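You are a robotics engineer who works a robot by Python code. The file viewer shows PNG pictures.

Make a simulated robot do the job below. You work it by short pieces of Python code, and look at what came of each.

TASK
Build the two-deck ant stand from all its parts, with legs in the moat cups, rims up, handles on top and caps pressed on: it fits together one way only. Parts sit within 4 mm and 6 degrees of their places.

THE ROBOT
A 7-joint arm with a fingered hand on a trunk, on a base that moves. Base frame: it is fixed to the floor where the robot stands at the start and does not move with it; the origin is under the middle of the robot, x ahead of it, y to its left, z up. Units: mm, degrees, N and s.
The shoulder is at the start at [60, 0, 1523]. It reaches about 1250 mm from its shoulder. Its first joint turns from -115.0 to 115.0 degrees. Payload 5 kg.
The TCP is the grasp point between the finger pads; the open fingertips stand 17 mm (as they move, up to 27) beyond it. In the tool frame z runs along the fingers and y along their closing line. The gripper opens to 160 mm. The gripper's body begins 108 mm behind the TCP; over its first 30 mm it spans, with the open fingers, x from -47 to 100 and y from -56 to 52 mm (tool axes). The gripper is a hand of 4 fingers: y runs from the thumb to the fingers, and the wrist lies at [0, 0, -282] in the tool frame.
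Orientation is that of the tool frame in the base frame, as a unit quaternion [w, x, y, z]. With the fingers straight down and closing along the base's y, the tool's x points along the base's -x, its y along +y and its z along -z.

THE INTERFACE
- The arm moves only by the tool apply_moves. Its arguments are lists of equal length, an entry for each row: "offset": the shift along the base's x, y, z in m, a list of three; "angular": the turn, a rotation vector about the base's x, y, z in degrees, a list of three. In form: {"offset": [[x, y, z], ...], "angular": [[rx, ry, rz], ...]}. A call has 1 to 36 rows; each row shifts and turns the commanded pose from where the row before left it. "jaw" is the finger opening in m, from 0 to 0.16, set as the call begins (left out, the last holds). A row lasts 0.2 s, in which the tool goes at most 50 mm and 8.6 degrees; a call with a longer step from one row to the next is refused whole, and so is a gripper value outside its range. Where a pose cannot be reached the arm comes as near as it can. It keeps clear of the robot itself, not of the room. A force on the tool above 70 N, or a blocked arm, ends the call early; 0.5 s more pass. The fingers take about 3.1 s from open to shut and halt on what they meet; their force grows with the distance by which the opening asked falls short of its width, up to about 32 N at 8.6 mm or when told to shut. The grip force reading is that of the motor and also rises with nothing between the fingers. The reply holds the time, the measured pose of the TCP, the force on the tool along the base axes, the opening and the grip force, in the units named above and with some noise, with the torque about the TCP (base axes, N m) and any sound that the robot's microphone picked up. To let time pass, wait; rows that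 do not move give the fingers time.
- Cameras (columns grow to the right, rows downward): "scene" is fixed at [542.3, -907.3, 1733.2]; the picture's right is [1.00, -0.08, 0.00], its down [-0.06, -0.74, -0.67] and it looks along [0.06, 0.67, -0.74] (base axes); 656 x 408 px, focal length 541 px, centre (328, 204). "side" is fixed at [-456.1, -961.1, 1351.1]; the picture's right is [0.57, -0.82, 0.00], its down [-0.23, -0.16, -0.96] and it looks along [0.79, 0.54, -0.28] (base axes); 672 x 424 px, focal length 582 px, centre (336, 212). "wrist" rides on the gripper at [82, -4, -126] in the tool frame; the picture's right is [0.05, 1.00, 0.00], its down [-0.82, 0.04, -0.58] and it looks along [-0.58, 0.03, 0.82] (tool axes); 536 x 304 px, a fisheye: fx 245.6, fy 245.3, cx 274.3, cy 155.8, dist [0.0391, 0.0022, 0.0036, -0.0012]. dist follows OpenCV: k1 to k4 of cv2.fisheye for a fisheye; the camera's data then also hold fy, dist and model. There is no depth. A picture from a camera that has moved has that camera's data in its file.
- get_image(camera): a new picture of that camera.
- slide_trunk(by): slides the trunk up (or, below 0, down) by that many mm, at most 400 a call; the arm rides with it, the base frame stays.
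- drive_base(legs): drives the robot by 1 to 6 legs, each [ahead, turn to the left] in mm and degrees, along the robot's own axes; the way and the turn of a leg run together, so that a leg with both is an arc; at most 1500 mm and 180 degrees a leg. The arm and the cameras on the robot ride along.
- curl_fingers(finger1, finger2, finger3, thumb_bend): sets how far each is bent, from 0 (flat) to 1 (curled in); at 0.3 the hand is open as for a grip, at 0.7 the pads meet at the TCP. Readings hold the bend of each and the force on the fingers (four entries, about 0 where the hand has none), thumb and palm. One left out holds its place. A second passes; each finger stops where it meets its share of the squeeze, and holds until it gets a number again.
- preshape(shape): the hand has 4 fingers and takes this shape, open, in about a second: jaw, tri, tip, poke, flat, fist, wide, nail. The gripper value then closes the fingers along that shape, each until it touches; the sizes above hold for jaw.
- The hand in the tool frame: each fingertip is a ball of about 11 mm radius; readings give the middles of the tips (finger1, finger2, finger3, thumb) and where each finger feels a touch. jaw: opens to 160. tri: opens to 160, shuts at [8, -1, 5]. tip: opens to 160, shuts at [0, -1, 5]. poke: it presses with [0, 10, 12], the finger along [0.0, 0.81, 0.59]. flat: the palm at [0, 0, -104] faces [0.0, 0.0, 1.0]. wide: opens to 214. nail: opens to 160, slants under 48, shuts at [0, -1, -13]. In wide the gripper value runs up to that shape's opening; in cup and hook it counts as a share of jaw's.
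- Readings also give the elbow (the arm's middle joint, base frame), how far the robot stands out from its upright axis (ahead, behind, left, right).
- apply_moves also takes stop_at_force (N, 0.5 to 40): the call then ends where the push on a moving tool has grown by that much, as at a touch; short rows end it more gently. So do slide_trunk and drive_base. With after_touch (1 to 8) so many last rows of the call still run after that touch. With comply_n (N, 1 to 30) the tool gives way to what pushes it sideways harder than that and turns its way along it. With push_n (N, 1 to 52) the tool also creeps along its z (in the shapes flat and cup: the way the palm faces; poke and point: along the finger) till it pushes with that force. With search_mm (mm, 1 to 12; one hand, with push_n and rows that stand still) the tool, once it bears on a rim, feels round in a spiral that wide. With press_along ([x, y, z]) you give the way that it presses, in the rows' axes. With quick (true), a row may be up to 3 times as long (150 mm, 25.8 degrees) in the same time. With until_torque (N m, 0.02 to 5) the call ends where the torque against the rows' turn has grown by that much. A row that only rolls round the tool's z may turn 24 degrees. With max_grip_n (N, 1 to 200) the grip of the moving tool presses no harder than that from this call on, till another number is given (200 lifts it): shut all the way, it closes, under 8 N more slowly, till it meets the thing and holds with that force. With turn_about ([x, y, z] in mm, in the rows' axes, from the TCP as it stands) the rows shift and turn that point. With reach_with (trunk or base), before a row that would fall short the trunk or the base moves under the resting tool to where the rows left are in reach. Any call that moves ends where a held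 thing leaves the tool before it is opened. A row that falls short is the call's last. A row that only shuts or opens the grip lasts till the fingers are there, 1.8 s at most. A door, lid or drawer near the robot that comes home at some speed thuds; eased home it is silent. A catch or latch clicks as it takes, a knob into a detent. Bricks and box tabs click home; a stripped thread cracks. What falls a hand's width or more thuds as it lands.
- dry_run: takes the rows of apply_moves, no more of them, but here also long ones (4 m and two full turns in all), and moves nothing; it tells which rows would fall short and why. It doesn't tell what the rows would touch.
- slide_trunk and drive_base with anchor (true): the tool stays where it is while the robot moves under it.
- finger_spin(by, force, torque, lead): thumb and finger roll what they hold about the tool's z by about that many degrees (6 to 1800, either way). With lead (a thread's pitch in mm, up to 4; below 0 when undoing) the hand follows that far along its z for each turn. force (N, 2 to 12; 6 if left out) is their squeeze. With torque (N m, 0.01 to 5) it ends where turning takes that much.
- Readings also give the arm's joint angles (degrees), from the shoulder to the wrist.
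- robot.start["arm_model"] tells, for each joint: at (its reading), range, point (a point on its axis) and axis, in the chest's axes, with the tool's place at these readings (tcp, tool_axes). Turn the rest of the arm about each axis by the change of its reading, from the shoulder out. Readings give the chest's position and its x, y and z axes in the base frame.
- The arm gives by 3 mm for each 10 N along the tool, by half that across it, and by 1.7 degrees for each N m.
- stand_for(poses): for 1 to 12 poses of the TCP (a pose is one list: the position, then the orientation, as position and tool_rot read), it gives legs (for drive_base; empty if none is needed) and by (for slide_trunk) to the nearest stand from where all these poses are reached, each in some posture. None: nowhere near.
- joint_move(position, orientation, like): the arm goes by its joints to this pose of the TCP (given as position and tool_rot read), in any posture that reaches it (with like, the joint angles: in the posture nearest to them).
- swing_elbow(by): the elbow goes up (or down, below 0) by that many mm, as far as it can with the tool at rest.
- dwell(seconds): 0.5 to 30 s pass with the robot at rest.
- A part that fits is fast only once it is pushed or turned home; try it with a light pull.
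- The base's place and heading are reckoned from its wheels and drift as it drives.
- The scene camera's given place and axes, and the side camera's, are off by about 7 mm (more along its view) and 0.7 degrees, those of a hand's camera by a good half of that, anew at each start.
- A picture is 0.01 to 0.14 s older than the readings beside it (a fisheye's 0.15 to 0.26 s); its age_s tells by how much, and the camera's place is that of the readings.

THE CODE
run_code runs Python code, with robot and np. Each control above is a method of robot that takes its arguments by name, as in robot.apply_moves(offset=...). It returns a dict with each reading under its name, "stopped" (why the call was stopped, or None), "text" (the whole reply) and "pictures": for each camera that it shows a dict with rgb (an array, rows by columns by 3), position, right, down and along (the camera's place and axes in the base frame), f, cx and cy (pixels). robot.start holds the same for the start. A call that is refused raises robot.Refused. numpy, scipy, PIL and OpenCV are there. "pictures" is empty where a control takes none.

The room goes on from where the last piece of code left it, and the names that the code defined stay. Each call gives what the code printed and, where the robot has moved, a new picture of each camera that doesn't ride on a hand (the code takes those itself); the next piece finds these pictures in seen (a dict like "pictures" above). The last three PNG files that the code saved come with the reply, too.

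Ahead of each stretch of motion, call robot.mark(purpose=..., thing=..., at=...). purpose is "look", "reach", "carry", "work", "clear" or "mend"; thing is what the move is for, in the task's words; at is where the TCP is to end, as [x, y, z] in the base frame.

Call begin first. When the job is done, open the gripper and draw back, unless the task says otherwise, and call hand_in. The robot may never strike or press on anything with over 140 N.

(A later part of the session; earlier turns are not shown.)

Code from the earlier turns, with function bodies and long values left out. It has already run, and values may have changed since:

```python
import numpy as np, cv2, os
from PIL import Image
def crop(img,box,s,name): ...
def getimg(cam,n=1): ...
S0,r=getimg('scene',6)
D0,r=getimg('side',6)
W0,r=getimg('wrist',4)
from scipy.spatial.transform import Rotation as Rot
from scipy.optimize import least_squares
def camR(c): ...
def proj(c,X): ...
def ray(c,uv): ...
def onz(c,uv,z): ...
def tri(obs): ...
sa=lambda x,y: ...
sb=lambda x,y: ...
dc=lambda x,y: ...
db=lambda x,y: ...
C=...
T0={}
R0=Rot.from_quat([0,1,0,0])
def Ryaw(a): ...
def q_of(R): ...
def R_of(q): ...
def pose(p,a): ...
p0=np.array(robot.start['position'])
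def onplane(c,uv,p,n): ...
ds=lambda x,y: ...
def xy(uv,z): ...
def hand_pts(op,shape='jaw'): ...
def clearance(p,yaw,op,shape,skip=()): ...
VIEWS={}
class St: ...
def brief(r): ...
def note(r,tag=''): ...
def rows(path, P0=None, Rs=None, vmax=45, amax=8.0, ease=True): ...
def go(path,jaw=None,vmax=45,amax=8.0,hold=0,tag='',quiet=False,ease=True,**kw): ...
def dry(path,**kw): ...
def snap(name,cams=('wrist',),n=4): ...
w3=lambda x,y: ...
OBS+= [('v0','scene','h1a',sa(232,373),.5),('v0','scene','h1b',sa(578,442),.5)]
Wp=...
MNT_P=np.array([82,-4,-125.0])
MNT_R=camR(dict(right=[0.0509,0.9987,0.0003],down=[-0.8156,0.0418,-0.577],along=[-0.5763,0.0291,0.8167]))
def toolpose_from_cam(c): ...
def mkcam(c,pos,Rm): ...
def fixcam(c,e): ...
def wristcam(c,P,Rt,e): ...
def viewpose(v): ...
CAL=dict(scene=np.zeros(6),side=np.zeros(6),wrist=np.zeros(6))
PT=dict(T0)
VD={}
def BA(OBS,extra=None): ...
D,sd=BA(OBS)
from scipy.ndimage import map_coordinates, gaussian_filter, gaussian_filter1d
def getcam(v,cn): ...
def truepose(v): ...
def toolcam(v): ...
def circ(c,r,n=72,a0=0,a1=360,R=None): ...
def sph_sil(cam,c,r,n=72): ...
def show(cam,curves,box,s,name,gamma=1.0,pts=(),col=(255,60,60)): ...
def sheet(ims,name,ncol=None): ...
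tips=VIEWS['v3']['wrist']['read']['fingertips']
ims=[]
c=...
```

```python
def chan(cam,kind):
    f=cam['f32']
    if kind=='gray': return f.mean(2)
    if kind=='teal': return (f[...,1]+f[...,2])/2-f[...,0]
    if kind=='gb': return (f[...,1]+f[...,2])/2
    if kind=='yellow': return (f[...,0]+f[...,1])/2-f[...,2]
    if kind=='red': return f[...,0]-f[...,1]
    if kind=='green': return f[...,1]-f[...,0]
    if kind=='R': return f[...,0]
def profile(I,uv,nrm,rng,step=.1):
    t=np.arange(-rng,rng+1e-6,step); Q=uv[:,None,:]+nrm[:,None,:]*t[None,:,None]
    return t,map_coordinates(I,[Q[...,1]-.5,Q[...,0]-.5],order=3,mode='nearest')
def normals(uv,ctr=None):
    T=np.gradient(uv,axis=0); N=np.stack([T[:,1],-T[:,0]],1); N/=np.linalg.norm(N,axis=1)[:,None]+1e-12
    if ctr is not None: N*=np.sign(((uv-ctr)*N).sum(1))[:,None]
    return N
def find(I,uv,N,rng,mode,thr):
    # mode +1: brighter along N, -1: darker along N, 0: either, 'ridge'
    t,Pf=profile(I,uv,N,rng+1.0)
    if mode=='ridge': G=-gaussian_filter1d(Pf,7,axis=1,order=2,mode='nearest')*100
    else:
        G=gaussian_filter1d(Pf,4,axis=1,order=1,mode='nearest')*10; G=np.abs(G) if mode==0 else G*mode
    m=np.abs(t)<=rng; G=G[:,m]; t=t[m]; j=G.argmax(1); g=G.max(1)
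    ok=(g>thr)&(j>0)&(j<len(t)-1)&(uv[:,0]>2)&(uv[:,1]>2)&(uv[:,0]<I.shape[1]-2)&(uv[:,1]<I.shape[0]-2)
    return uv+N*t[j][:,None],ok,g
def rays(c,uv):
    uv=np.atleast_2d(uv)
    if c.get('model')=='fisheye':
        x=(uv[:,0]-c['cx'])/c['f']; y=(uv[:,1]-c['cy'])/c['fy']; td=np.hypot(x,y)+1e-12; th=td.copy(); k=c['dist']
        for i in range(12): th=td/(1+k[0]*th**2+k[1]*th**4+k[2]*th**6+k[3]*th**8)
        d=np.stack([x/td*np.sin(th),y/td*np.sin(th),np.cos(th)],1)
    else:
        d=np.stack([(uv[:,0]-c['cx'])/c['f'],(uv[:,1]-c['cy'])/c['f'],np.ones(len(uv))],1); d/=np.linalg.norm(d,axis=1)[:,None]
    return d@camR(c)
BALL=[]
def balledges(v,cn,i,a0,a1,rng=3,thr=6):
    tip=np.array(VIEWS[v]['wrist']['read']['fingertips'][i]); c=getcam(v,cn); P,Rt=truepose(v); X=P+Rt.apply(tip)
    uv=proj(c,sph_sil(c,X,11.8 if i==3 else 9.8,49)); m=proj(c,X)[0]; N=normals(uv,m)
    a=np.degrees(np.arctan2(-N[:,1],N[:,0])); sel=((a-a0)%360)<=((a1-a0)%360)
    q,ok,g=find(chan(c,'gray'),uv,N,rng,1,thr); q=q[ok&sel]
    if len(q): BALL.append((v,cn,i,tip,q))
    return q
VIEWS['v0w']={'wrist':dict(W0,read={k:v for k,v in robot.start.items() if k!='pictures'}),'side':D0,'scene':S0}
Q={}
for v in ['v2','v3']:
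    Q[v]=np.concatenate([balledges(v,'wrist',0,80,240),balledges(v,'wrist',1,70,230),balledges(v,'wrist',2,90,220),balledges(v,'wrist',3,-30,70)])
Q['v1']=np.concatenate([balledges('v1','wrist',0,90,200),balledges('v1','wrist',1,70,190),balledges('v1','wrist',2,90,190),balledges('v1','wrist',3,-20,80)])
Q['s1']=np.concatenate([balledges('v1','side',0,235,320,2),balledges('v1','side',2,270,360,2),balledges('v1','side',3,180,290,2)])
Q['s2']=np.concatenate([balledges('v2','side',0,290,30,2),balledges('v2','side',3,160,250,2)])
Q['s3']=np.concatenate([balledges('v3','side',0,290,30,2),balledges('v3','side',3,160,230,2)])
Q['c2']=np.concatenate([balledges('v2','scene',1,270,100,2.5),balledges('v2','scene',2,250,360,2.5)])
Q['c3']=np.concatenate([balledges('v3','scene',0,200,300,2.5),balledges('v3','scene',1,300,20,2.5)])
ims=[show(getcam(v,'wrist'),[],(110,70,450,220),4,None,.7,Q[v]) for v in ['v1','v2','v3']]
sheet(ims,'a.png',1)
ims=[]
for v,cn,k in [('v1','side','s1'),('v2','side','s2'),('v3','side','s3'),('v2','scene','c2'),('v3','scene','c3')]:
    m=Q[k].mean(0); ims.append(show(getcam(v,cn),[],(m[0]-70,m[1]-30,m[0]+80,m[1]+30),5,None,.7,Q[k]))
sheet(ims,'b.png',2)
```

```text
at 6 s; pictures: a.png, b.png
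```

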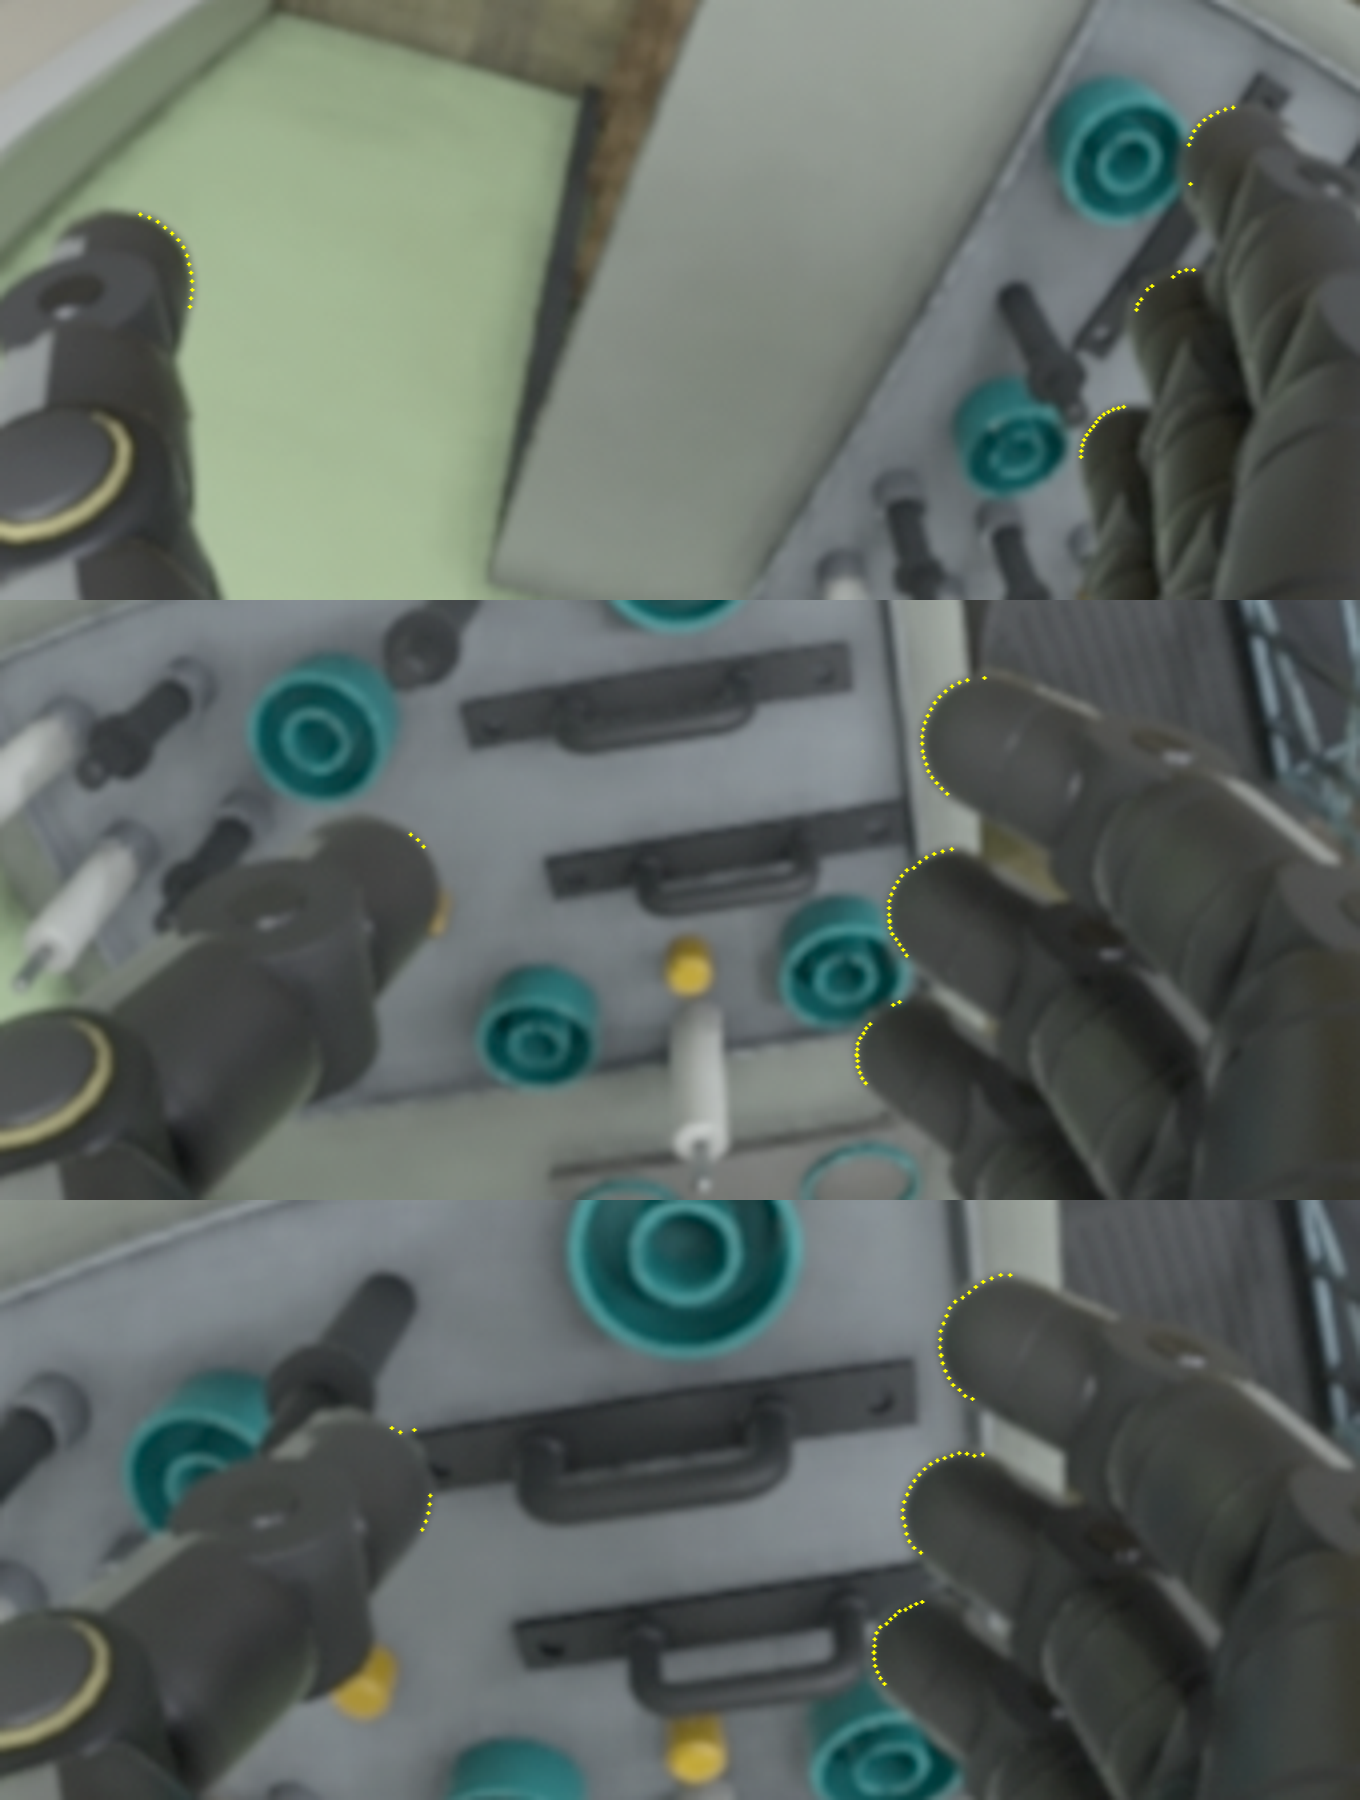

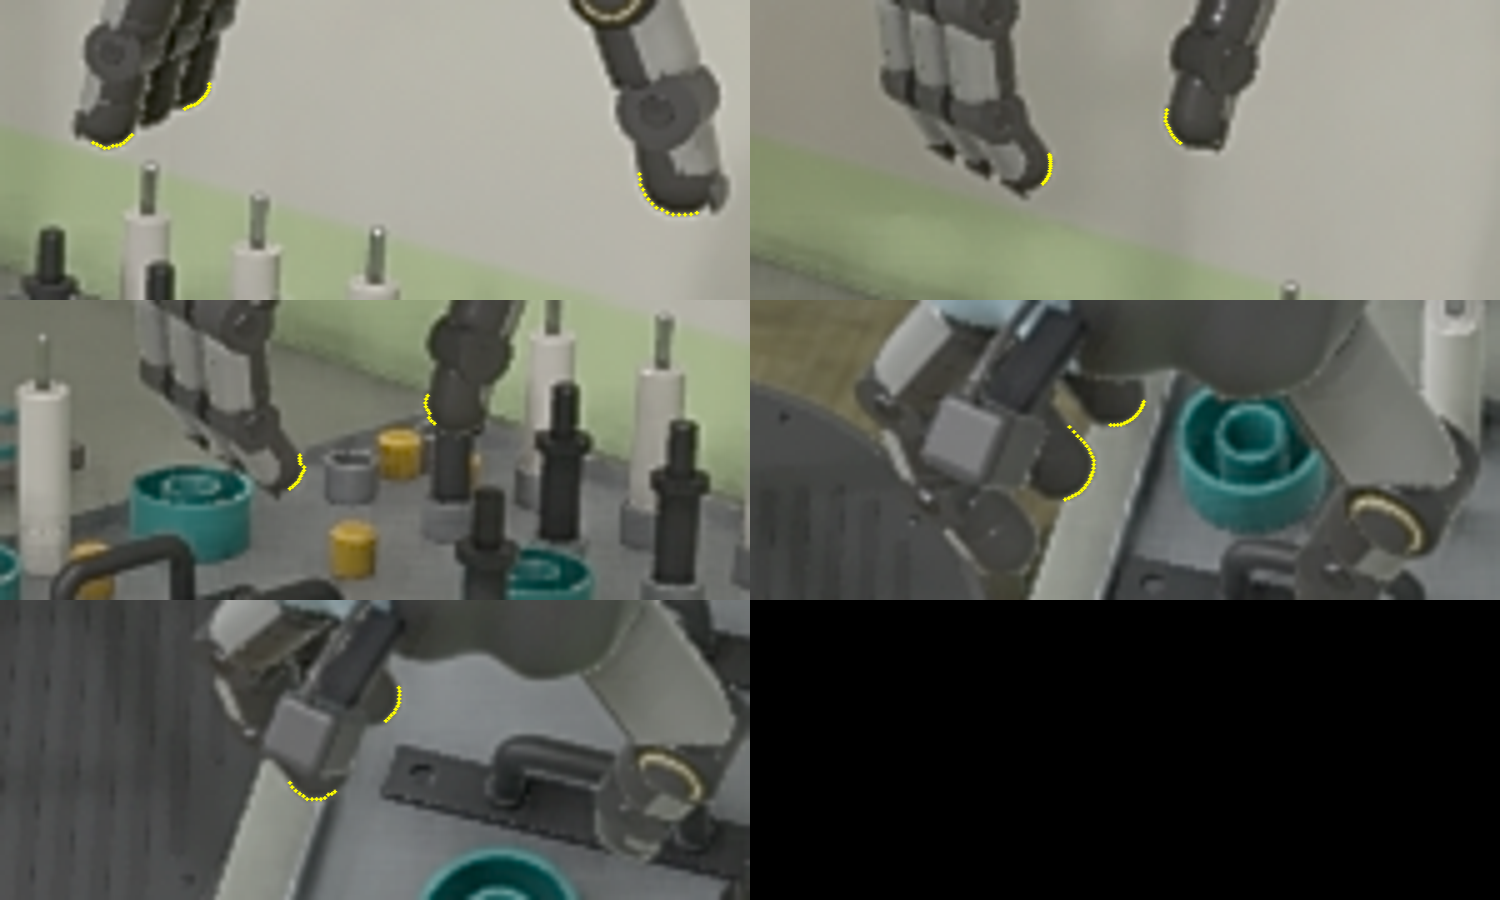

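```python
BALL=[b for b in BALL if b[0]!='v2']
PAR=dict(rf=9.8,rt=11.8,rcup=26.,rboss=10.,rring=31.,zcup=853.,zring=840.,zpost=939.5,zleg=918.5,zcap=844.5,zdeck=848.5,zcup2=866.)
CIRC=[] # (view,cam,name,radius-par,points)
def circedges(v,cn,name,rpar,mode,ch,rng=2,thr=5,n=48,add=True,sel=None):
    c=getcam(v,cn); X=PT[name]; r=PAR[rpar] if isinstance(rpar,str) else rpar
    uv=proj(c,circ(X,r,n+1)); N=normals(uv,proj(c,X)[0])
    q,ok,g=find(chan(c,ch),uv,N,rng,mode,thr)
    tl=map_coordinates(chan(c,'teal'),[q[:,1]-.5,q[:,0]-.5],order=1,mode='nearest')
    if ch in('gb','teal'): ok&=tl>(25 if ch=='gb' else 15)
    if sel is not None: ok&=sel(np.linspace(0,360,n+1))
    q=q[ok]
    if add and len(q)>=n*.4: CIRC.append((v,cn,name,rpar,q))
    return q
def zgroup(n):
    for p,z in [('cup','zcup'),('ring','zring'),('post','zpost'),('leg','zleg'),('cap','zcap'),('CUP','zcup2')]:
        if n.startswith(p): return z
    if n in('g1','g2','g3','g4','r1','r2','r3','r4'): return 'zdeck'
PRI={}
def BA(verbose=True,fixcal=False):
    names=sorted({o[2] for o in OBS}|{o[2] for o in CIRC}); vs=sorted({o[0] for o in OBS+CIRC if o[1]=='wrist'}|{b[0] for b in BALL})
    pn=list(PAR)
    x0=np.concatenate([CAL['scene'],CAL['side'],CAL['wrist'],[PAR[k] for k in pn]]+[VD.get(v,np.zeros(6)) for v in vs]+[PT[n] for n in names])
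    vp={v:viewpose(v) for v in vs}; grp={}
    for o in OBS: grp.setdefault((o[0] if o[1]=='wrist' else None,o[1]),[]).append(o)
    def loc(cn,v,q):
        c=VIEWS[v][cn]; return rays(mkcam(c,np.zeros(3),np.eye(3)),q)
    Cl=[loc(o[1],o[0],o[4]) for o in CIRC]; Bl=[loc(o[1],o[0],o[4]) for o in BALL]
    a=18+len(pn); b=a+6*len(vs); par0=np.array([PAR[k] for k in pn])
    def unpack(x):
        return dict(scene=x[:6],side=x[6:12],wrist=x[12:18]),dict(zip(pn,x[18:a])),{v:x[a+6*i:a+6+6*i] for i,v in enumerate(vs)},{n:x[b+3*i:b+3*i+3] for i,n in enumerate(names)}
    def res(x,det=False):
        cal,par,vd,pt=unpack(x); R=[];D=[]
        tp={v:(vp[v][0]+vd[v][:3],Rot.from_rotvec(np.radians(vd[v][3:]))*vp[v][1]) for v in vs}
        cams={(v,'wrist'):wristcam(VIEWS[v]['wrist'],*tp[v],cal['wrist']) for v in vs}
        for cn in('scene','side'): cams[(None,cn)]=fixcam(VIEWS['v0'][cn],cal[cn])
        RM={k:np.array([c['right'],c['down'],c['along']]) for k,c in cams.items()}
        for key,L in grp.items():
            e=proj(cams[key],[pt[o[2]] for o in L])-np.array([o[3] for o in L]); R.append((e/np.array([o[4] for o in L])[:,None]).ravel())
            if det: D+=[(o[:3],ee.round(2)) for o,ee in zip(L,e)]
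        for o,dl in zip(CIRC,Cl):
            key=(o[0] if o[1]=='wrist' else None,o[1]); c=cams[key]; d=dl@RM[key]; X=pt[o[2]]
            t=(X[2]-c['position'][2])/d[:,2]; H=c['position'][:2]+d[:,:2]*t[:,None]-X[:2]; rr=np.hypot(*H.T); u=H/rr[:,None]
            T=np.stack([-u[:,1],u[:,0],0*rr],1); nn=np.cross(d,T); nn/=np.linalg.norm(nn,axis=1)[:,None]
            e=(rr-par[o[3]])*np.abs((nn[:,:2]*u).sum(1))*c['f']/t
            e0=e.mean(); R.append((e-.8*e0)/(.2*np.sqrt(len(e)/2)))
            if det: D.append((o[:4],np.array([e0,e.std()]).round(2)))
        for o,dl in zip(BALL,Bl):
            key=(o[0] if o[1]=='wrist' else None,o[1]); c=cams[key]; d=dl@RM[key]; X=tp[o[0]][0]+tp[o[0]][1].apply(o[3])-c['position']
            e=np.linalg.norm(np.cross(d,X),axis=1)-par['rt' if o[2]==3 else 'rf']
            R.append(e/((.5 if o[1]=='wrist' else .8)*np.sqrt(len(e)/2)))
            if det: D.append((o[:3],np.array([e.mean(),e.std()]).round(2)))
        if det: return D
        R.append([(pt[n][2]-par[zgroup(n)])/(.3 if zgroup(n) in('zcup','zring','zcup2') else .8) for n in names if zgroup(n)])
        R.append([(pt[n][i]-m)/s for (n,i),(m,s) in PRI.items() if n in pt]+[(par[n]-m)/s for (n,i),(m,s) in PRI.items() if n in par])
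        R+=[cal['scene']/[7,7,7,.7,.7,.7],cal['side']/[7,7,7,.7,.7,.7],cal['wrist']/[3,3,3,.4,.4,.4]]+[vd[v]/[.7,.7,.7,.1,.1,.1] for v in vs]+[(x[18:a]-par0)/50,(x[b:]-x0[b:])/100]
        return np.concatenate(R)
    s=least_squares(res,x0,loss='soft_l1',f_scale=1.5,x_scale='jac',max_nfev=25)
    cal,par,vd,pt=unpack(s.x); CAL.update(cal); VD.update(vd); PT.update(pt); PAR.update(par)
    sd=unpack(np.sqrt(np.diag(np.linalg.inv(s.jac.T@s.jac))))
    if verbose:
        print({k:(v,sd[0][k]) for k,v in CAL.items()}); print({k:round(float(v),2) for k,v in PAR.items()}); print(VD)
    return res(s.x,True),sd
OBS=[o for o in OBS if not o[2].startswith(('cup','ring')) or o[1]=='side' and o[2].startswith('cup')]
def collect():
    CIRC.clear()
    for v,cn,L in [('v0','scene','ABCD'),('v1','wrist','CD'),('v2','wrist','ABCD'),('v3','wrist','BC')]:
        for k in L:
            circedges(v,cn,'cup'+k,'rcup',1,'gb',1.5); circedges(v,cn,'cup'+k,'rboss',1,'gb',1.2,n=24)
    for v,cn,L in [('v0','scene',['NR','FR','NL','FL']),('v0','side',['NR','FR','NL','FL']),('v1','wrist',['NR','FL']),('v2','wrist',['NR','FR','NL','FL']),('v3','wrist',['NR','FR'])]:
        for k in L: circedges(v,cn,'ring'+k,'rring','ridge','teal',1.5,3)
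for it in range(2):
    collect(); D,sd=BA(it==1)
for k in PT: print(k,PT[k],sd[3][k])
print([(d[0],d[1].tolist()) for d in D if len(d[0])==4 or not isinstance(d[0][2],str) or np.linalg.norm(d[1])>0.7])
```

```text
{'scene': (array([ 4.16,  1.05, -5.79, -0.15,  0.26,  0.47]), array([2.98, 2.04, 3.4 , 0.15, 0.17, 0.17])), 'side': (array([ 8.06, -6.93, -1.19, -0.17,  0.56,  0.13]), array([4.1 , 3.47, 2.37, 0.1 , 0.12, 0.18])), 'wrist': (array([ 0.43, -0.97,  1.59,  0.51,  0.17, -0.1 ]), array([0.47, 0.57, 0.7 , 0.11, 0.12, 0.16]))}
{'rf': 9.64, 'rt': 12.31, 'rcup': 25.98, 'rboss': 10.25, 'rring': 31.23, 'zcup': 853.8, 'zring': 839.66, 'zpost': 938.57, 'zleg': 918.26, 'zcap': 844.67, 'zdeck': 849.22, 'zcup2': 866.0}
{'v1': array([-0.94,  0.53,  0.02,  0.06, -0.06,  0.  ]), 'v2': array([ 0.35, -0.24, -0.6 , -0.06,  0.04, -0.05]), 'v3': array([ 0.28, -0.19,  0.67,  0.03, -0.03,  0.06])}
postF [ 630.62 -237.27  938.57] [1.29 1.75 1.37]
post1 [ 845.59 -398.78  938.69] [1.95 1.67 1.45]
post2 [ 826.33 -464.05  938.38] [1.83 1.29 1.35]
post3 [ 806.88 -529.76  938.63] [1.73 1.17 1.31]
leg1 [ 779.68 -376.92  918.37] [1.74 1.69 1.46]
leg2 [ 759.03 -444.06  918.54] [1.64 1.4  1.46]
leg3 [ 739.79 -509.67  917.88] [1.63 1.23 1.38]
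legF [ 612.91 -475.22  918.24] [1.2  1.14 1.38]
cupA [ 548.78 -245.44  853.74] [0.97 1.39 1.39]
cupB [ 697.1  -279.24  853.78] [1.27 1.39 1.38]
cupC [ 525.13 -453.47  853.97] [0.7  0.77 1.36]
cupD [ 689.95 -461.38  853.74] [1.15 0.94 1.38]
capA [ 614.69 -276.19  844.65] [1.31 1.8  1.85]
capB [ 709.08 -362.63  844.55] [1.61 1.53 1.77]
capC [ 840.04 -318.1   844.8 ] [2.07 1.93 1.81]
ringNL [662.48 123.06 839.68] [2.04 2.97 1.64]
ringFL [796.15  83.84 839.63] [2.26 2.95 1.65]
ringNR [600.76 -86.48 839.69] [1.4  2.01 1.58]
ringFR [ 734.72 -125.94  839.63] [1.67 1.99 1.6 ]
g1 [745.47 508.63 849.23] [3.55 5.59 2.34]
g2 [916.06 459.62 849.21] [3.88 5.57 2.35]
g3 [847.64 216.33 849.32] [3.15 4.59 2.32]
g4 [673.68 264.32 849.12] [2.76 4.21 2.29]
r1 [939.16 452.06 848.96] [3.95 5.58 2.36]
r2 [1109.9   403.1   849.16] [4.49 5.71 2.36]
r3 [1037.38  157.03  849.34] [3.69 4.47 2.33]
r4 [865.55 203.69 849.44] [3.12 4.15 2.3 ]
h2a [ 497.56 -376.46  829.38] [0.96 1.21 1.75]
h2b [ 629.78 -423.4   831.29] [1.26 1.23 1.87]
boardNR [ 553.49 -112.81  833.5 ] [1.67 2.36 2.04]
boardNL [636.44 171.35 833.57] [2.51 3.82 2.45]
holdL [ 798.58 -312.47  843.38] [2.02 1.87 2.07]
h1a [ 506.02 -295.57  825.57] [ 1.13  8.31 13.  ]
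h1b [ 638.88 -341.94  830.86] [1.57 2.18 3.24]
[(('v0', 'scene', 'leg3'), [-0.34, 0.73]), (('v0', 'scene', 'capA'), [-0.38, 0.76]), (('v0', 'scene', 'g3'), [0.26, 0.71]), (('v0', 'side', 'capA'), [0.39, 0.95]), (('v0', 'side', 'g3'), [-0.68, -0.38]), (('v1', 'wrist', 'post3'), [0.1, 0.74]), (('v1', 'wrist', 'post2'), [0.69, 1.44]), (('v2', 'wrist', 'capA'), [0.11, 0.85]), (('v2', 'wrist', 'h2a'), [-1.3, 0.53]), (('v3', 'wrist', 'capA'), [-0.04, 1.6]), (('v3', 'wrist', 'capB'), [-0.14, 1.43]), (('v3', 'wrist', 'leg3'), [-0.35, 1.33]), (('v0', 'scene', 'cupA', 'rcup'), [0.11, 0.11]), (('v0', 'scene', 'cupA', 'rboss'), [0.11, 0.18]), (('v0', 'scene', 'cupB', 'rcup'), [0.13, 0.12]), (('v0', 'scene', 'cupB', 'rboss'), [0.16, 0.15]), (('v0', 'scene', 'cupC', 'rcup'), [0.22, 0.12]), (('v0', 'scene', 'cupC', 'rboss'), [0.33, 0.19]), (('v0', 'scene', 'cupD', 'rcup'), [0.23, 0.12]), (('v0', 'scene', 'cupD', 'rboss'), [0.43, 0.12]), (('v1', 'wrist', 'cupC', 'rcup'), [-0.19, 0.17]), (('v1', 'wrist', 'cupC', 'rboss'), [-0.3, 0.21]), (('v1', 'wrist', 'cupD', 'rcup'), [-0.24, 0.27]), (('v1', 'wrist', 'cupD', 'rboss'), [-0.47, 0.22]), (('v2', 'wrist', 'cupA', 'rcup'), [-0.34, 0.18]), (('v2', 'wrist', 'cupA', 'rboss'), [-0.47, 0.12]), (('v2', 'wrist', 'cupB', 'rcup'), [-0.24, 0.19]), (('v2', 'wrist', 'cupB', 'rboss'), [-0.65, 0.21]), (('v2', 'wrist', 'cupC', 'rcup'), [0.01, 0.12]), (('v2', 'wrist', 'cupC', 'rboss'), [0.07, 0.1]), (('v2', 'wrist', 'cupD', 'rcup'), [-0.01, 0.16]), (('v2', 'wrist', 'cupD', 'rboss'), [-0.18, 0.14]), (('v3', 'wrist', 'cupB', 'rcup'), [-0.25, 0.21]), (('v3', 'wrist', 'cupB', 'rboss'), [-0.51, 0.18]), (('v3', 'wrist', 'cupC', 'rcup'), [0.34, 0.11]), (('v3', 'wrist', 'cupC', 'rboss'), [0.52, 0.26]), (('v0', 'scene', 'ringNR', 'rring'), [0.42, 0.1]), (('v0', 'scene',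 'ringFR', 'rring'), [0.48, 0.1]), (('v0', 'scene', 'ringNL', 'rring'), [0.29, 0.13]), (('v0', 'scene', 'ringFL', 'rring'), [0.28, 0.1]), (('v0', 'side', 'ringNR', 'rring'), [0.17, 0.12]), (('v0', 'side', 'ringFR', 'rring'), [0.15, 0.15]), (('v0', 'side', 'ringNL', 'rring'), [0.12, 0.16]), (('v0', 'side', 'ringFL', 'rring'), [0.03, 0.17]), (('v1', 'wrist', 'ringNR', 'rring'), [0.2, 0.11]), (('v1', 'wrist', 'ringFL', 'rring'), [0.03, 0.18]), (('v2', 'wrist', 'ringNR', 'rring'), [0.35, 0.08]), (('v2', 'wrist', 'ringFR', 'rring'), [0.39, 0.11]), (('v2', 'wrist', 'ringNL', 'rring'), [0.09, 0.11]), (('v2', 'wrist', 'ringFL', 'rring'), [0.05, 0.13]), (('v3', 'wrist', 'ringNR', 'rring'), [0.3, 0.13]), (('v3', 'wrist', 'ringFR', 'rring'), [0.26, 0.26]), (('v3', 'wrist', 0), [0.21, 0.26]), (('v3', 'wrist', 1), [0.53, 0.28]), (('v3', 'wrist', 2), [-0.39, 0.27]), (('v3', 'wrist', 3), [-0.26, 0.61]), (('v1', 'wrist', 0), [0.35, 0.42]), (('v1', 'wrist', 1), [-0.62, 0.44]), (('v1', 'wrist', 2), [-0.63, 0.19]), (('v1', 'wrist', 3), [0.28, 0.1]), (('v1', 'side', 0), [0.31, 0.25]), (('v1', 'side', 2), [0.03, 0.38]), (('v1', 'side', 3), [0.35, 0.3]), (('v3', 'side', 0), [-0.37, 0.48]), (('v3', 'side', 3), [-0.34, 0.31]), (('v3', 'scene', 0), [0.54, 0.59]), (('v3', 'scene', 1), [0.72, 0.1])]
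at 6 s; pictures: none, as the robot has not moved
```

```python
c=toolcam('v3')
for nm,uv,xt in [('pip',(1372,452),41),('dip',(1203,320),40),('tpip',(350,570),19),('tdip',(528,440),14)]:
    print(nm,onplane(c,w3(*uv),np.array([xt,0,0]),[1,0,0]))
c=toolcam('v1')
for nm,uv,xt in [('pip',(1393,463),41),('dip',(1322,345),40),('tpip',(362,566),19),('tdip',(385,432),14)]:
    print(nm,onplane(c,w3(*uv),np.array([xt,0,0]),[1,0,0]))
def cyl(cam,xy,r,z0,z1):
    d=np.array(xy[:2])-cam['position'][:2]; L=np.linalg.norm(d); d/=L; n=np.array([-d[1],d[0]]); out=[circ([*xy[:2],z0],r),circ([*xy[:2],z1],r)]
    if L>r:
      for s in(1,-1):
        p=np.array(xy[:2])-d*r*r/L+s*n*r*np.sqrt(1-(r/L)**2); out.append(np.array([[*p,z] for z in np.linspace(z0,z1,8)]))
    return out
ZT=824
def model(cam):
    L=[]
    for k in 'ABCD': L+=cyl(cam,PT['cup'+k],28,ZT,854)
    for k in ['F','1','2','3']:
        L+=cyl(cam,PT['post'+k],11,ZT,914)+cyl(cam,PT['post'+k],3,914,940)[1:]
        L+=cyl(cam,PT['leg'+k],9,ZT,889)+cyl(cam,PT['leg'+k],13,889,894)+cyl(cam,PT['leg'+k],6,894,920)[1:]
    for k in 'ABC': L+=cyl(cam,PT['cap'+k],10,ZT,845)
    return L
c=getcam('v0','side'); show(c,model(c),(300,205,510,320),8,'a.png',.7)
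c=getcam('v0','scene'); show(c,model(c),(270,205,500,400),6,'b.png',.7)
```

```text
pip [ 41.    69.85 -54.56]
dip [ 40.    62.55 -12.57]
tpip [ 19.   -65.11 -61.96]
tdip [ 14.   -53.35 -21.82]
pip [ 41.    72.1  -56.93]
dip [ 40.    86.58 -16.75]
tpip [ 19.   -63.67 -60.97]
tdip [ 14.   -82.92 -21.22]
at 6 s; pictures: a.png, b.png
```

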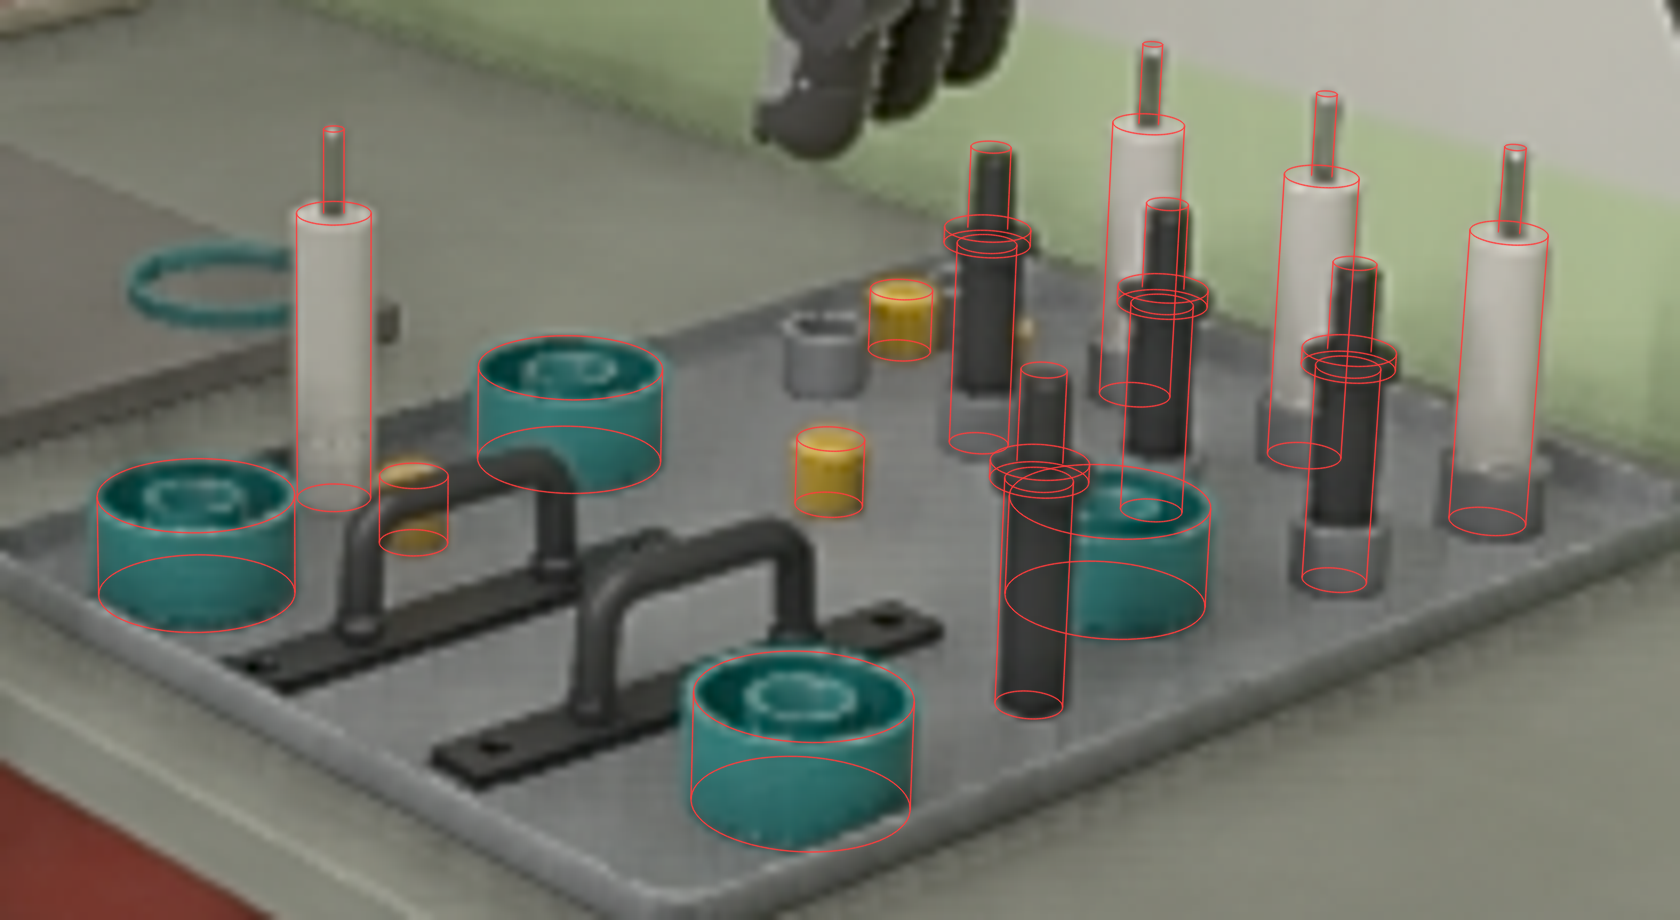

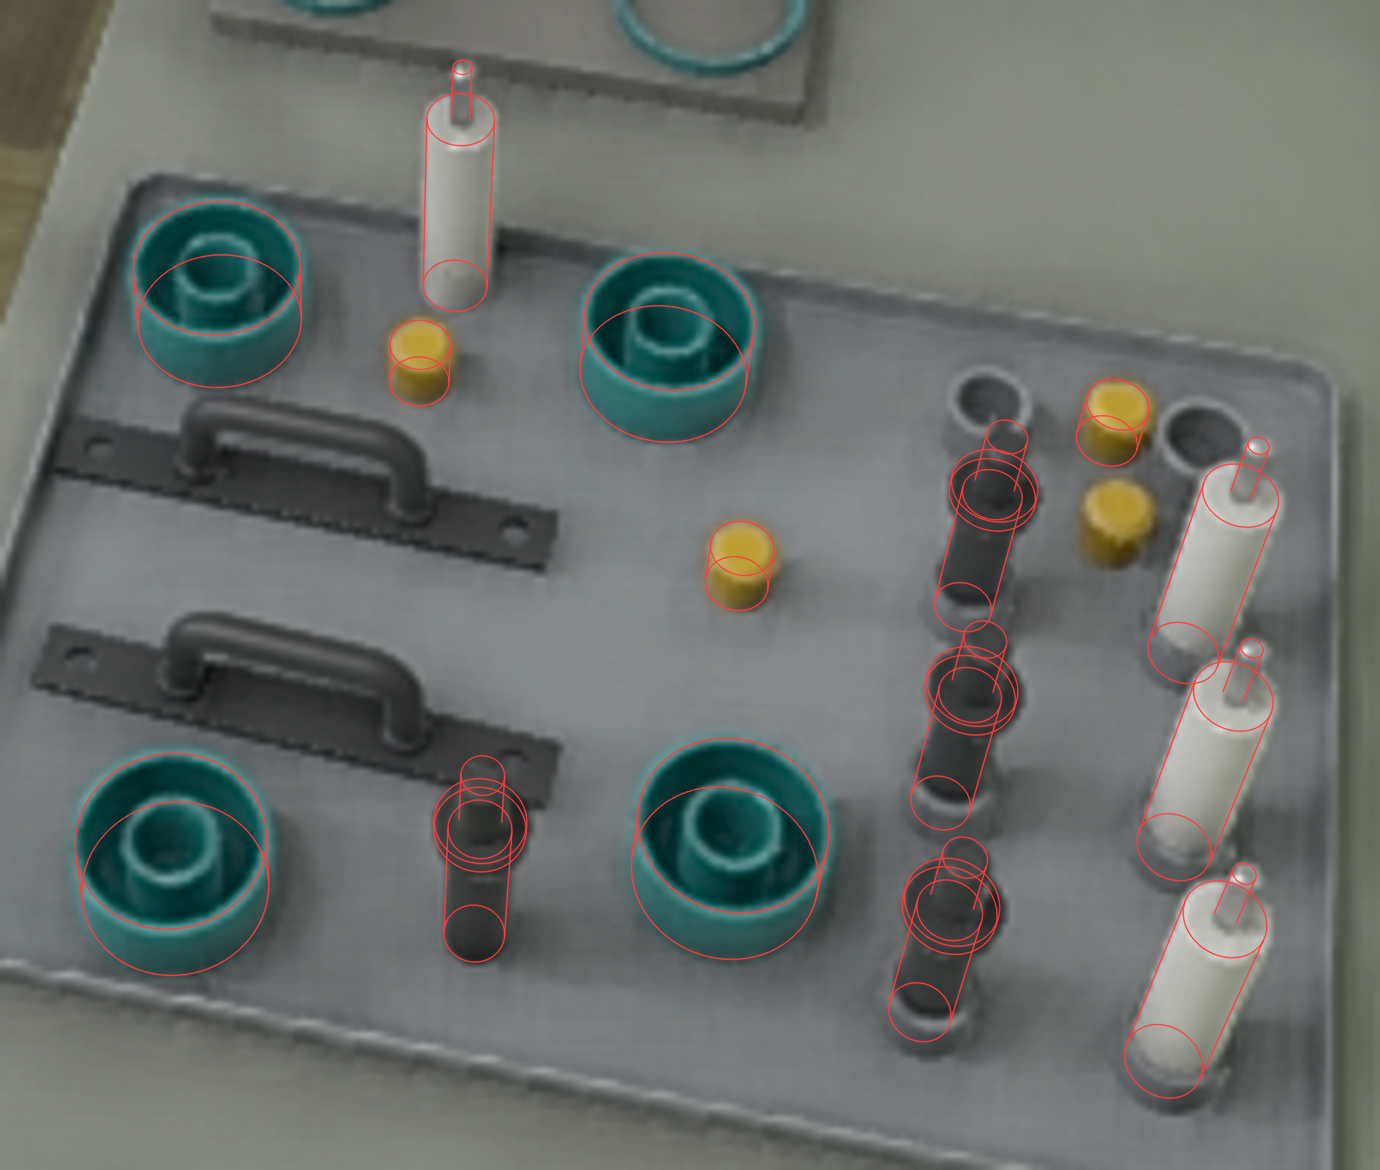

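```python
cs,cd=getcam('v0','scene'),getcam('v0','side')
xy=lambda uv,z: onz(cs,uv,z)[:2]
PT['capD']=onz(cs,sa(1081,421),844); PT['holdP']=onz(cs,sa(1154,361),844)
PT['h1a']=onz(cs,sa(232,373),829); PT['h1b']=onz(cs,sa(578,442),829);PT['h2a']=onz(cs,sa(217,547),829); PT['h2b']=onz(cs,sa(578,634),829)
OB={}
for k in PT:
    p=PT[k][:2]
    if k.startswith('post'): OB[k]=[(p,11,ZT,914),(p,3,ZT,940)]
    if k.startswith('leg'): OB[k]=[(p,13,ZT,894),(p,6,ZT,920)]
    if k.startswith('cup'): OB[k]=[(p,29,ZT,854)]
    if k.startswith('cap'): OB[k]=[(p,10,ZT,845)]
    if k.startswith('hold'): OB[k]=[(p,13.5 if k=='holdL' else 15.5,ZT,844)]
for i in '123': OB['hL'+i]=[(PT['leg'+i][:2],13.5,ZT,844)]; OB['hP'+i]=[(PT['post'+i][:2],15.5,ZT,844)]
for nm in('h1','h2'):
    A,B=PT[nm+'a'][:2],PT[nm+'b'][:2]
    OB[nm]=[(A+(B-A)*t,11,ZT,829) for t in np.linspace(-.05,1.05,20)]+[(A+(B-A)*t,6,ZT,870) for t in np.linspace(.25,.75,14)]
tc=[xy(sa(*p),835) for p in [(262,142),(1270,295),(1255,1030),(52,785)]]
OB['tray']=[(tc[i]+(tc[(i+1)%4]-tc[i])*t,1.5,ZT,835) for i in range(4) for t in np.linspace(0,1,120)]
HM={'f':{160:[(72,-57),(86.6,-17),(90,6.5)],75:[(70,-55),(62.5,-13),(48.5,6)],0:[(56,-47),(32,-10),(11,6)]},'t':{160:[(64,-61),(83,-21),(92,3.5)],75:[(65,-62),(53.5,-22),(49.5,4)],0:[(54,-55),(28,-18),(13,4)]}}
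def hand_pts(op,shape='jaw'):
    pts=[]
    def chain(x,s,kind,spread=False):
        if spread: K=[(39,-109,13),(85,-68,12),(110,-36,12),(124,-13,11)]
        else:
            ks=sorted(HM[kind]); A=np.array([HM[kind][k] for k in ks],float)
            J=[[np.interp(op,ks,A[:,j,i]) for i in(0,1)] for j in range(3)]
            rr=(12.5,12,11) if kind=='f' else (17,14,12.5)
            K=[(38,-109,13)]+[(*J[j],rr[j]) for j in range(3)]
        for a,b in zip(K[:-1],K[1:]):
            for t in np.linspace(0,1,7):
                v=np.array(a)*(1-t)+np.array(b)*t; pts.append((x,s*v[0],v[1],v[2]))
    chain(0,-1,'t'); chain(0,1,'f'); chain(30,1,'f',shape!='jaw'); chain(-30,1,'f',shape!='jaw')
    return np.array(pts)
def clearance(p,yaw,op,shape,skip=(),sweep=(0,15,30,50,80)):
    H=hand_pts(op,shape); W0_=np.array(p)+Ryaw(yaw).apply(H[:,:3]); best=(1e9,None)
    for k,L in OB.items():
        if k in skip: continue
        for c,r,z0,z1 in L:
            dr=np.maximum(np.hypot(*(W0_[:,:2]-c).T)-r,0); dz=np.maximum(W0_[:,2]-z1,0)
            d=(np.hypot(dr,dz)-H[:,3]).min()
            if d<best[0]: best=(round(float(d),1),k)
    return best
for k in ['cupA','cupB','cupC','cupD']:
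    print(k,[(y,)+tuple(clearance([*PT[k][:2],854],y,70,'jaw',[k])) for y in range(-82,80,10)])
```

```text
cupA [(-82, -10.0, 'postF'), (-72, -6.7, 'postF'), (-62, -12.5, 'postF'), (-52, -9.6, 'postF'), (-42, 2.3, 'postF'), (-32, 2.1, 'tray'), (-22, -1.2, 'h1'), (-12, -6.5, 'h1'), (-2, -5.8, 'h1'), (8, -2.8, 'h1'), (18, 1.8, 'h1'), (28, 2.3, 'tray'), (38, 2.0, 'tray'), (48, 2.0, 'tray'), (58, 2.0, 'tray'), (68, 2.0, 'tray'), (78, 0.8, 'postF')]
cupB [(-82, 2.1, 'tray'), (-72, 3.4, 'tray'), (-62, 4.8, 'tray'), (-52, 2.7, 'tray'), (-42, 2.0, 'tray'), (-32, 2.0, 'tray'), (-22, 2.0, 'tray'), (-12, 2.0, 'tray'), (-2, 2.0, 'tray'), (8, 2.0, 'tray'), (18, -2.8, 'postF'), (28, -12.5, 'postF'), (38, -12.5, 'postF'), (48, -7.8, 'postF'), (58, -12.5, 'postF'), (68, -7.2, 'postF'), (78, -12.5, 'postF')]
cupC [(-82, -7.9, 'h2'), (-72, -12.0, 'h2'), (-62, -12.0, 'h2'), (-52, -12.0, 'h2'), (-42, -12.0, 'h2'), (-32, -12.0, 'h2'), (-22, -12.0, 'h2'), (-12, -12.0, 'h2'), (-2, -12.0, 'h2'), (8, -12.0, 'h2'), (18, -12.0, 'h2'), (28, -10.9, 'h2'), (38, -1.4, 'h2'), (48, 7.4, 'h2'), (58, 10.5, 'legF'), (68, 4.8, 'legF'), (78, 2.9, 'tray')]
cupD [(-82, -12.2, 'leg2'), (-72, -12.5, 'leg2'), (-62, -11.7, 'leg2'), (-52, -12.6, 'leg2'), (-42, -12.2, 'leg2'), (-32, -5.0, 'leg2'), (-22, 3.9, 'leg2'), (-12, 12.8, 'hL2'), (-2, 13.7, 'h2'), (8, 9.1, 'h2'), (18, 4.2, 'leg3'), (28, -5.6, 'leg3'), (38, -13.4, 'leg3'), (48, -17.0, 'leg3'), (58, -10.7, 'leg3'), (68, -12.2, 'legF'), (78, -12.5, 'legF')]
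at 6 s; pictures: none, as the robot has not moved
```

```python
robot.mark(purpose='reach',thing='moat cup',at=[525,-453,853])
r=go([((525.3,-453.6,890),None)],vmax=35)
snap('v4',('wrist','scene','side'))
c=getcam('v4','wrist'); show(c,model(c),(0,0,536,304),3,'a.png',.8)
def fitcircle(cam,X,r,mode,ch,rng=3,thr=5,n=72,freez=False,sel=None,minteal=25):
    X=np.array(X,float); z=X[2]
    for it in range(3):
        uv=proj(cam,circ(X,r,n+1)); N=normals(uv,proj(cam,X)[0])
        q,ok,g=find(chan(cam,ch),uv,N,rng if it==0 else min(rng,1.5),mode,thr)
        if minteal: ok&=map_coordinates(chan(cam,'teal'),[q[:,1]-.5,q[:,0]-.5],order=1,mode='nearest')>minteal
        if sel is not None: ok&=sel(np.linspace(0,360,n+1))
        q=q[ok]; d=rays(cam,q)
        def res(x):
            zz=x[2] if freez else z; rr=r if freez else x[2]
            t=(zz-cam['position'][2])/d[:,2]; H=cam['position'][:2]+d[:,:2]*t[:,None]
            return np.hypot(*(H-x[:2]).T)-rr
        s=least_squares(res,[X[0],X[1],X[2] if freez else r],loss='cauchy',f_scale=.3)
        X[:2]=s.x[:2]
        if freez: X[2]=s.x[2]
        else: r=s.x[2]
    return X,round(r,2),len(q),round(float(np.median(np.abs(s.fun))),2),q
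print(fitcircle(c,PT['cupC'],26.4,1,'gb')[:4],fitcircle(c,PT['cupC'],10.7,1,'gb')[:4])
print(toolpose_from_cam(VIEWS['v4']['wrist'])[0])
```

```text
cmd [ 525.3 -453.6  890. ] stopped: None | time_s: 7.4 | position: [526.3, -453.5, 888.8] | tool_rot: [0.0, -0.484, 0.875, -0.001] | contact_force: [-0.6, 0.2, 0.3] | moment: [0.0, 0.02, -0.02] | width: 74.8 | grasp_force: 0.1 | finger forces: [0.0, 0.0, 0.0, 0.2, 0.0, 0.0] | fingertips: [[29.9, 48.1, 6.6], [0.3, 48.5, 6.2], [-29.8, 48.1, 6.3], [-0.3, -49.3, 4.2]] | joint angles: [80.4, 67.0, 32.9, 111.2, 99.5, -30.3, 44.8]
  >> joints allow a turn about the tool's z of: [170.0, -210.0]
(array([ 527.18, -453.8 ,  853.97]), np.float64(25.5), 8, 0.5) (array([ 533.64, -457.8 ,  853.97]), np.float64(11.32), 73, 0.08)
[ 525.93 -453.83  889.04]
at 7 s; pictures: scene, side, a.png
```

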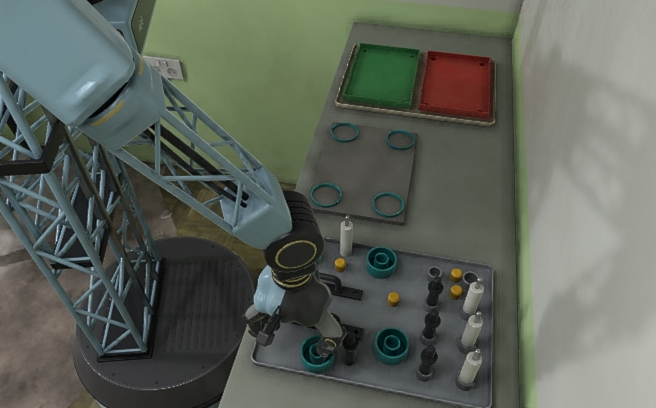

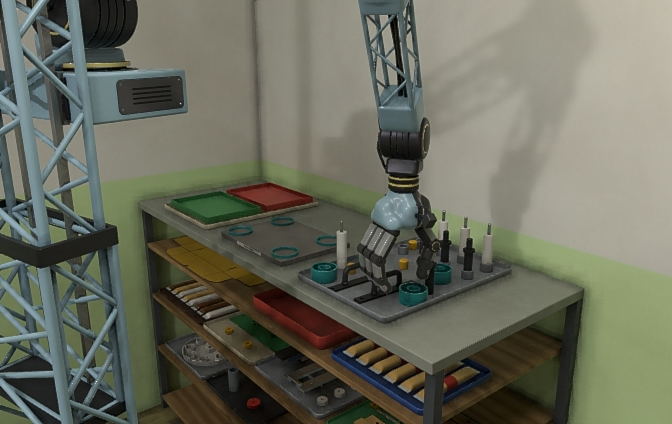

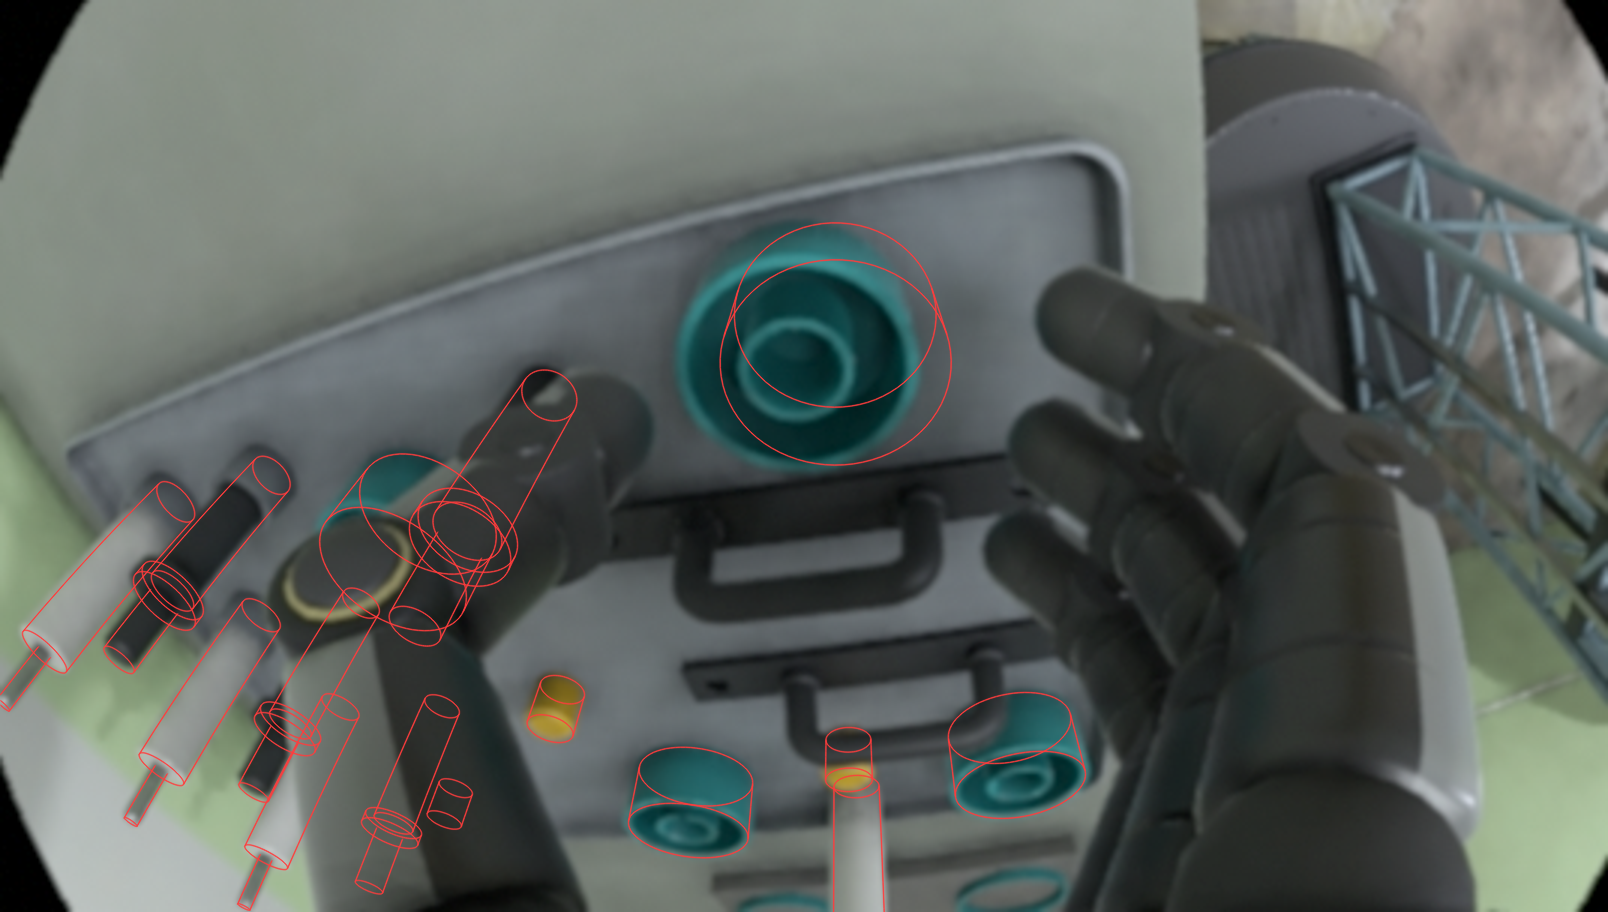

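```python
snap('v4b',('wrist','scene','side'))
c=getcam('v4b','wrist'); show(c,model(c),(0,0,536,304),3,'a.png',.8)
c=getcam('v4b','scene'); show(c,model(c),(240,270,440,400),7,'b.png',.7)
c=getcam('v4b','side'); show(c,model(c),(300,205,510,320),7,'c.png',.7)
```

```text
at 7 s; pictures: a.png, b.png, c.png
```

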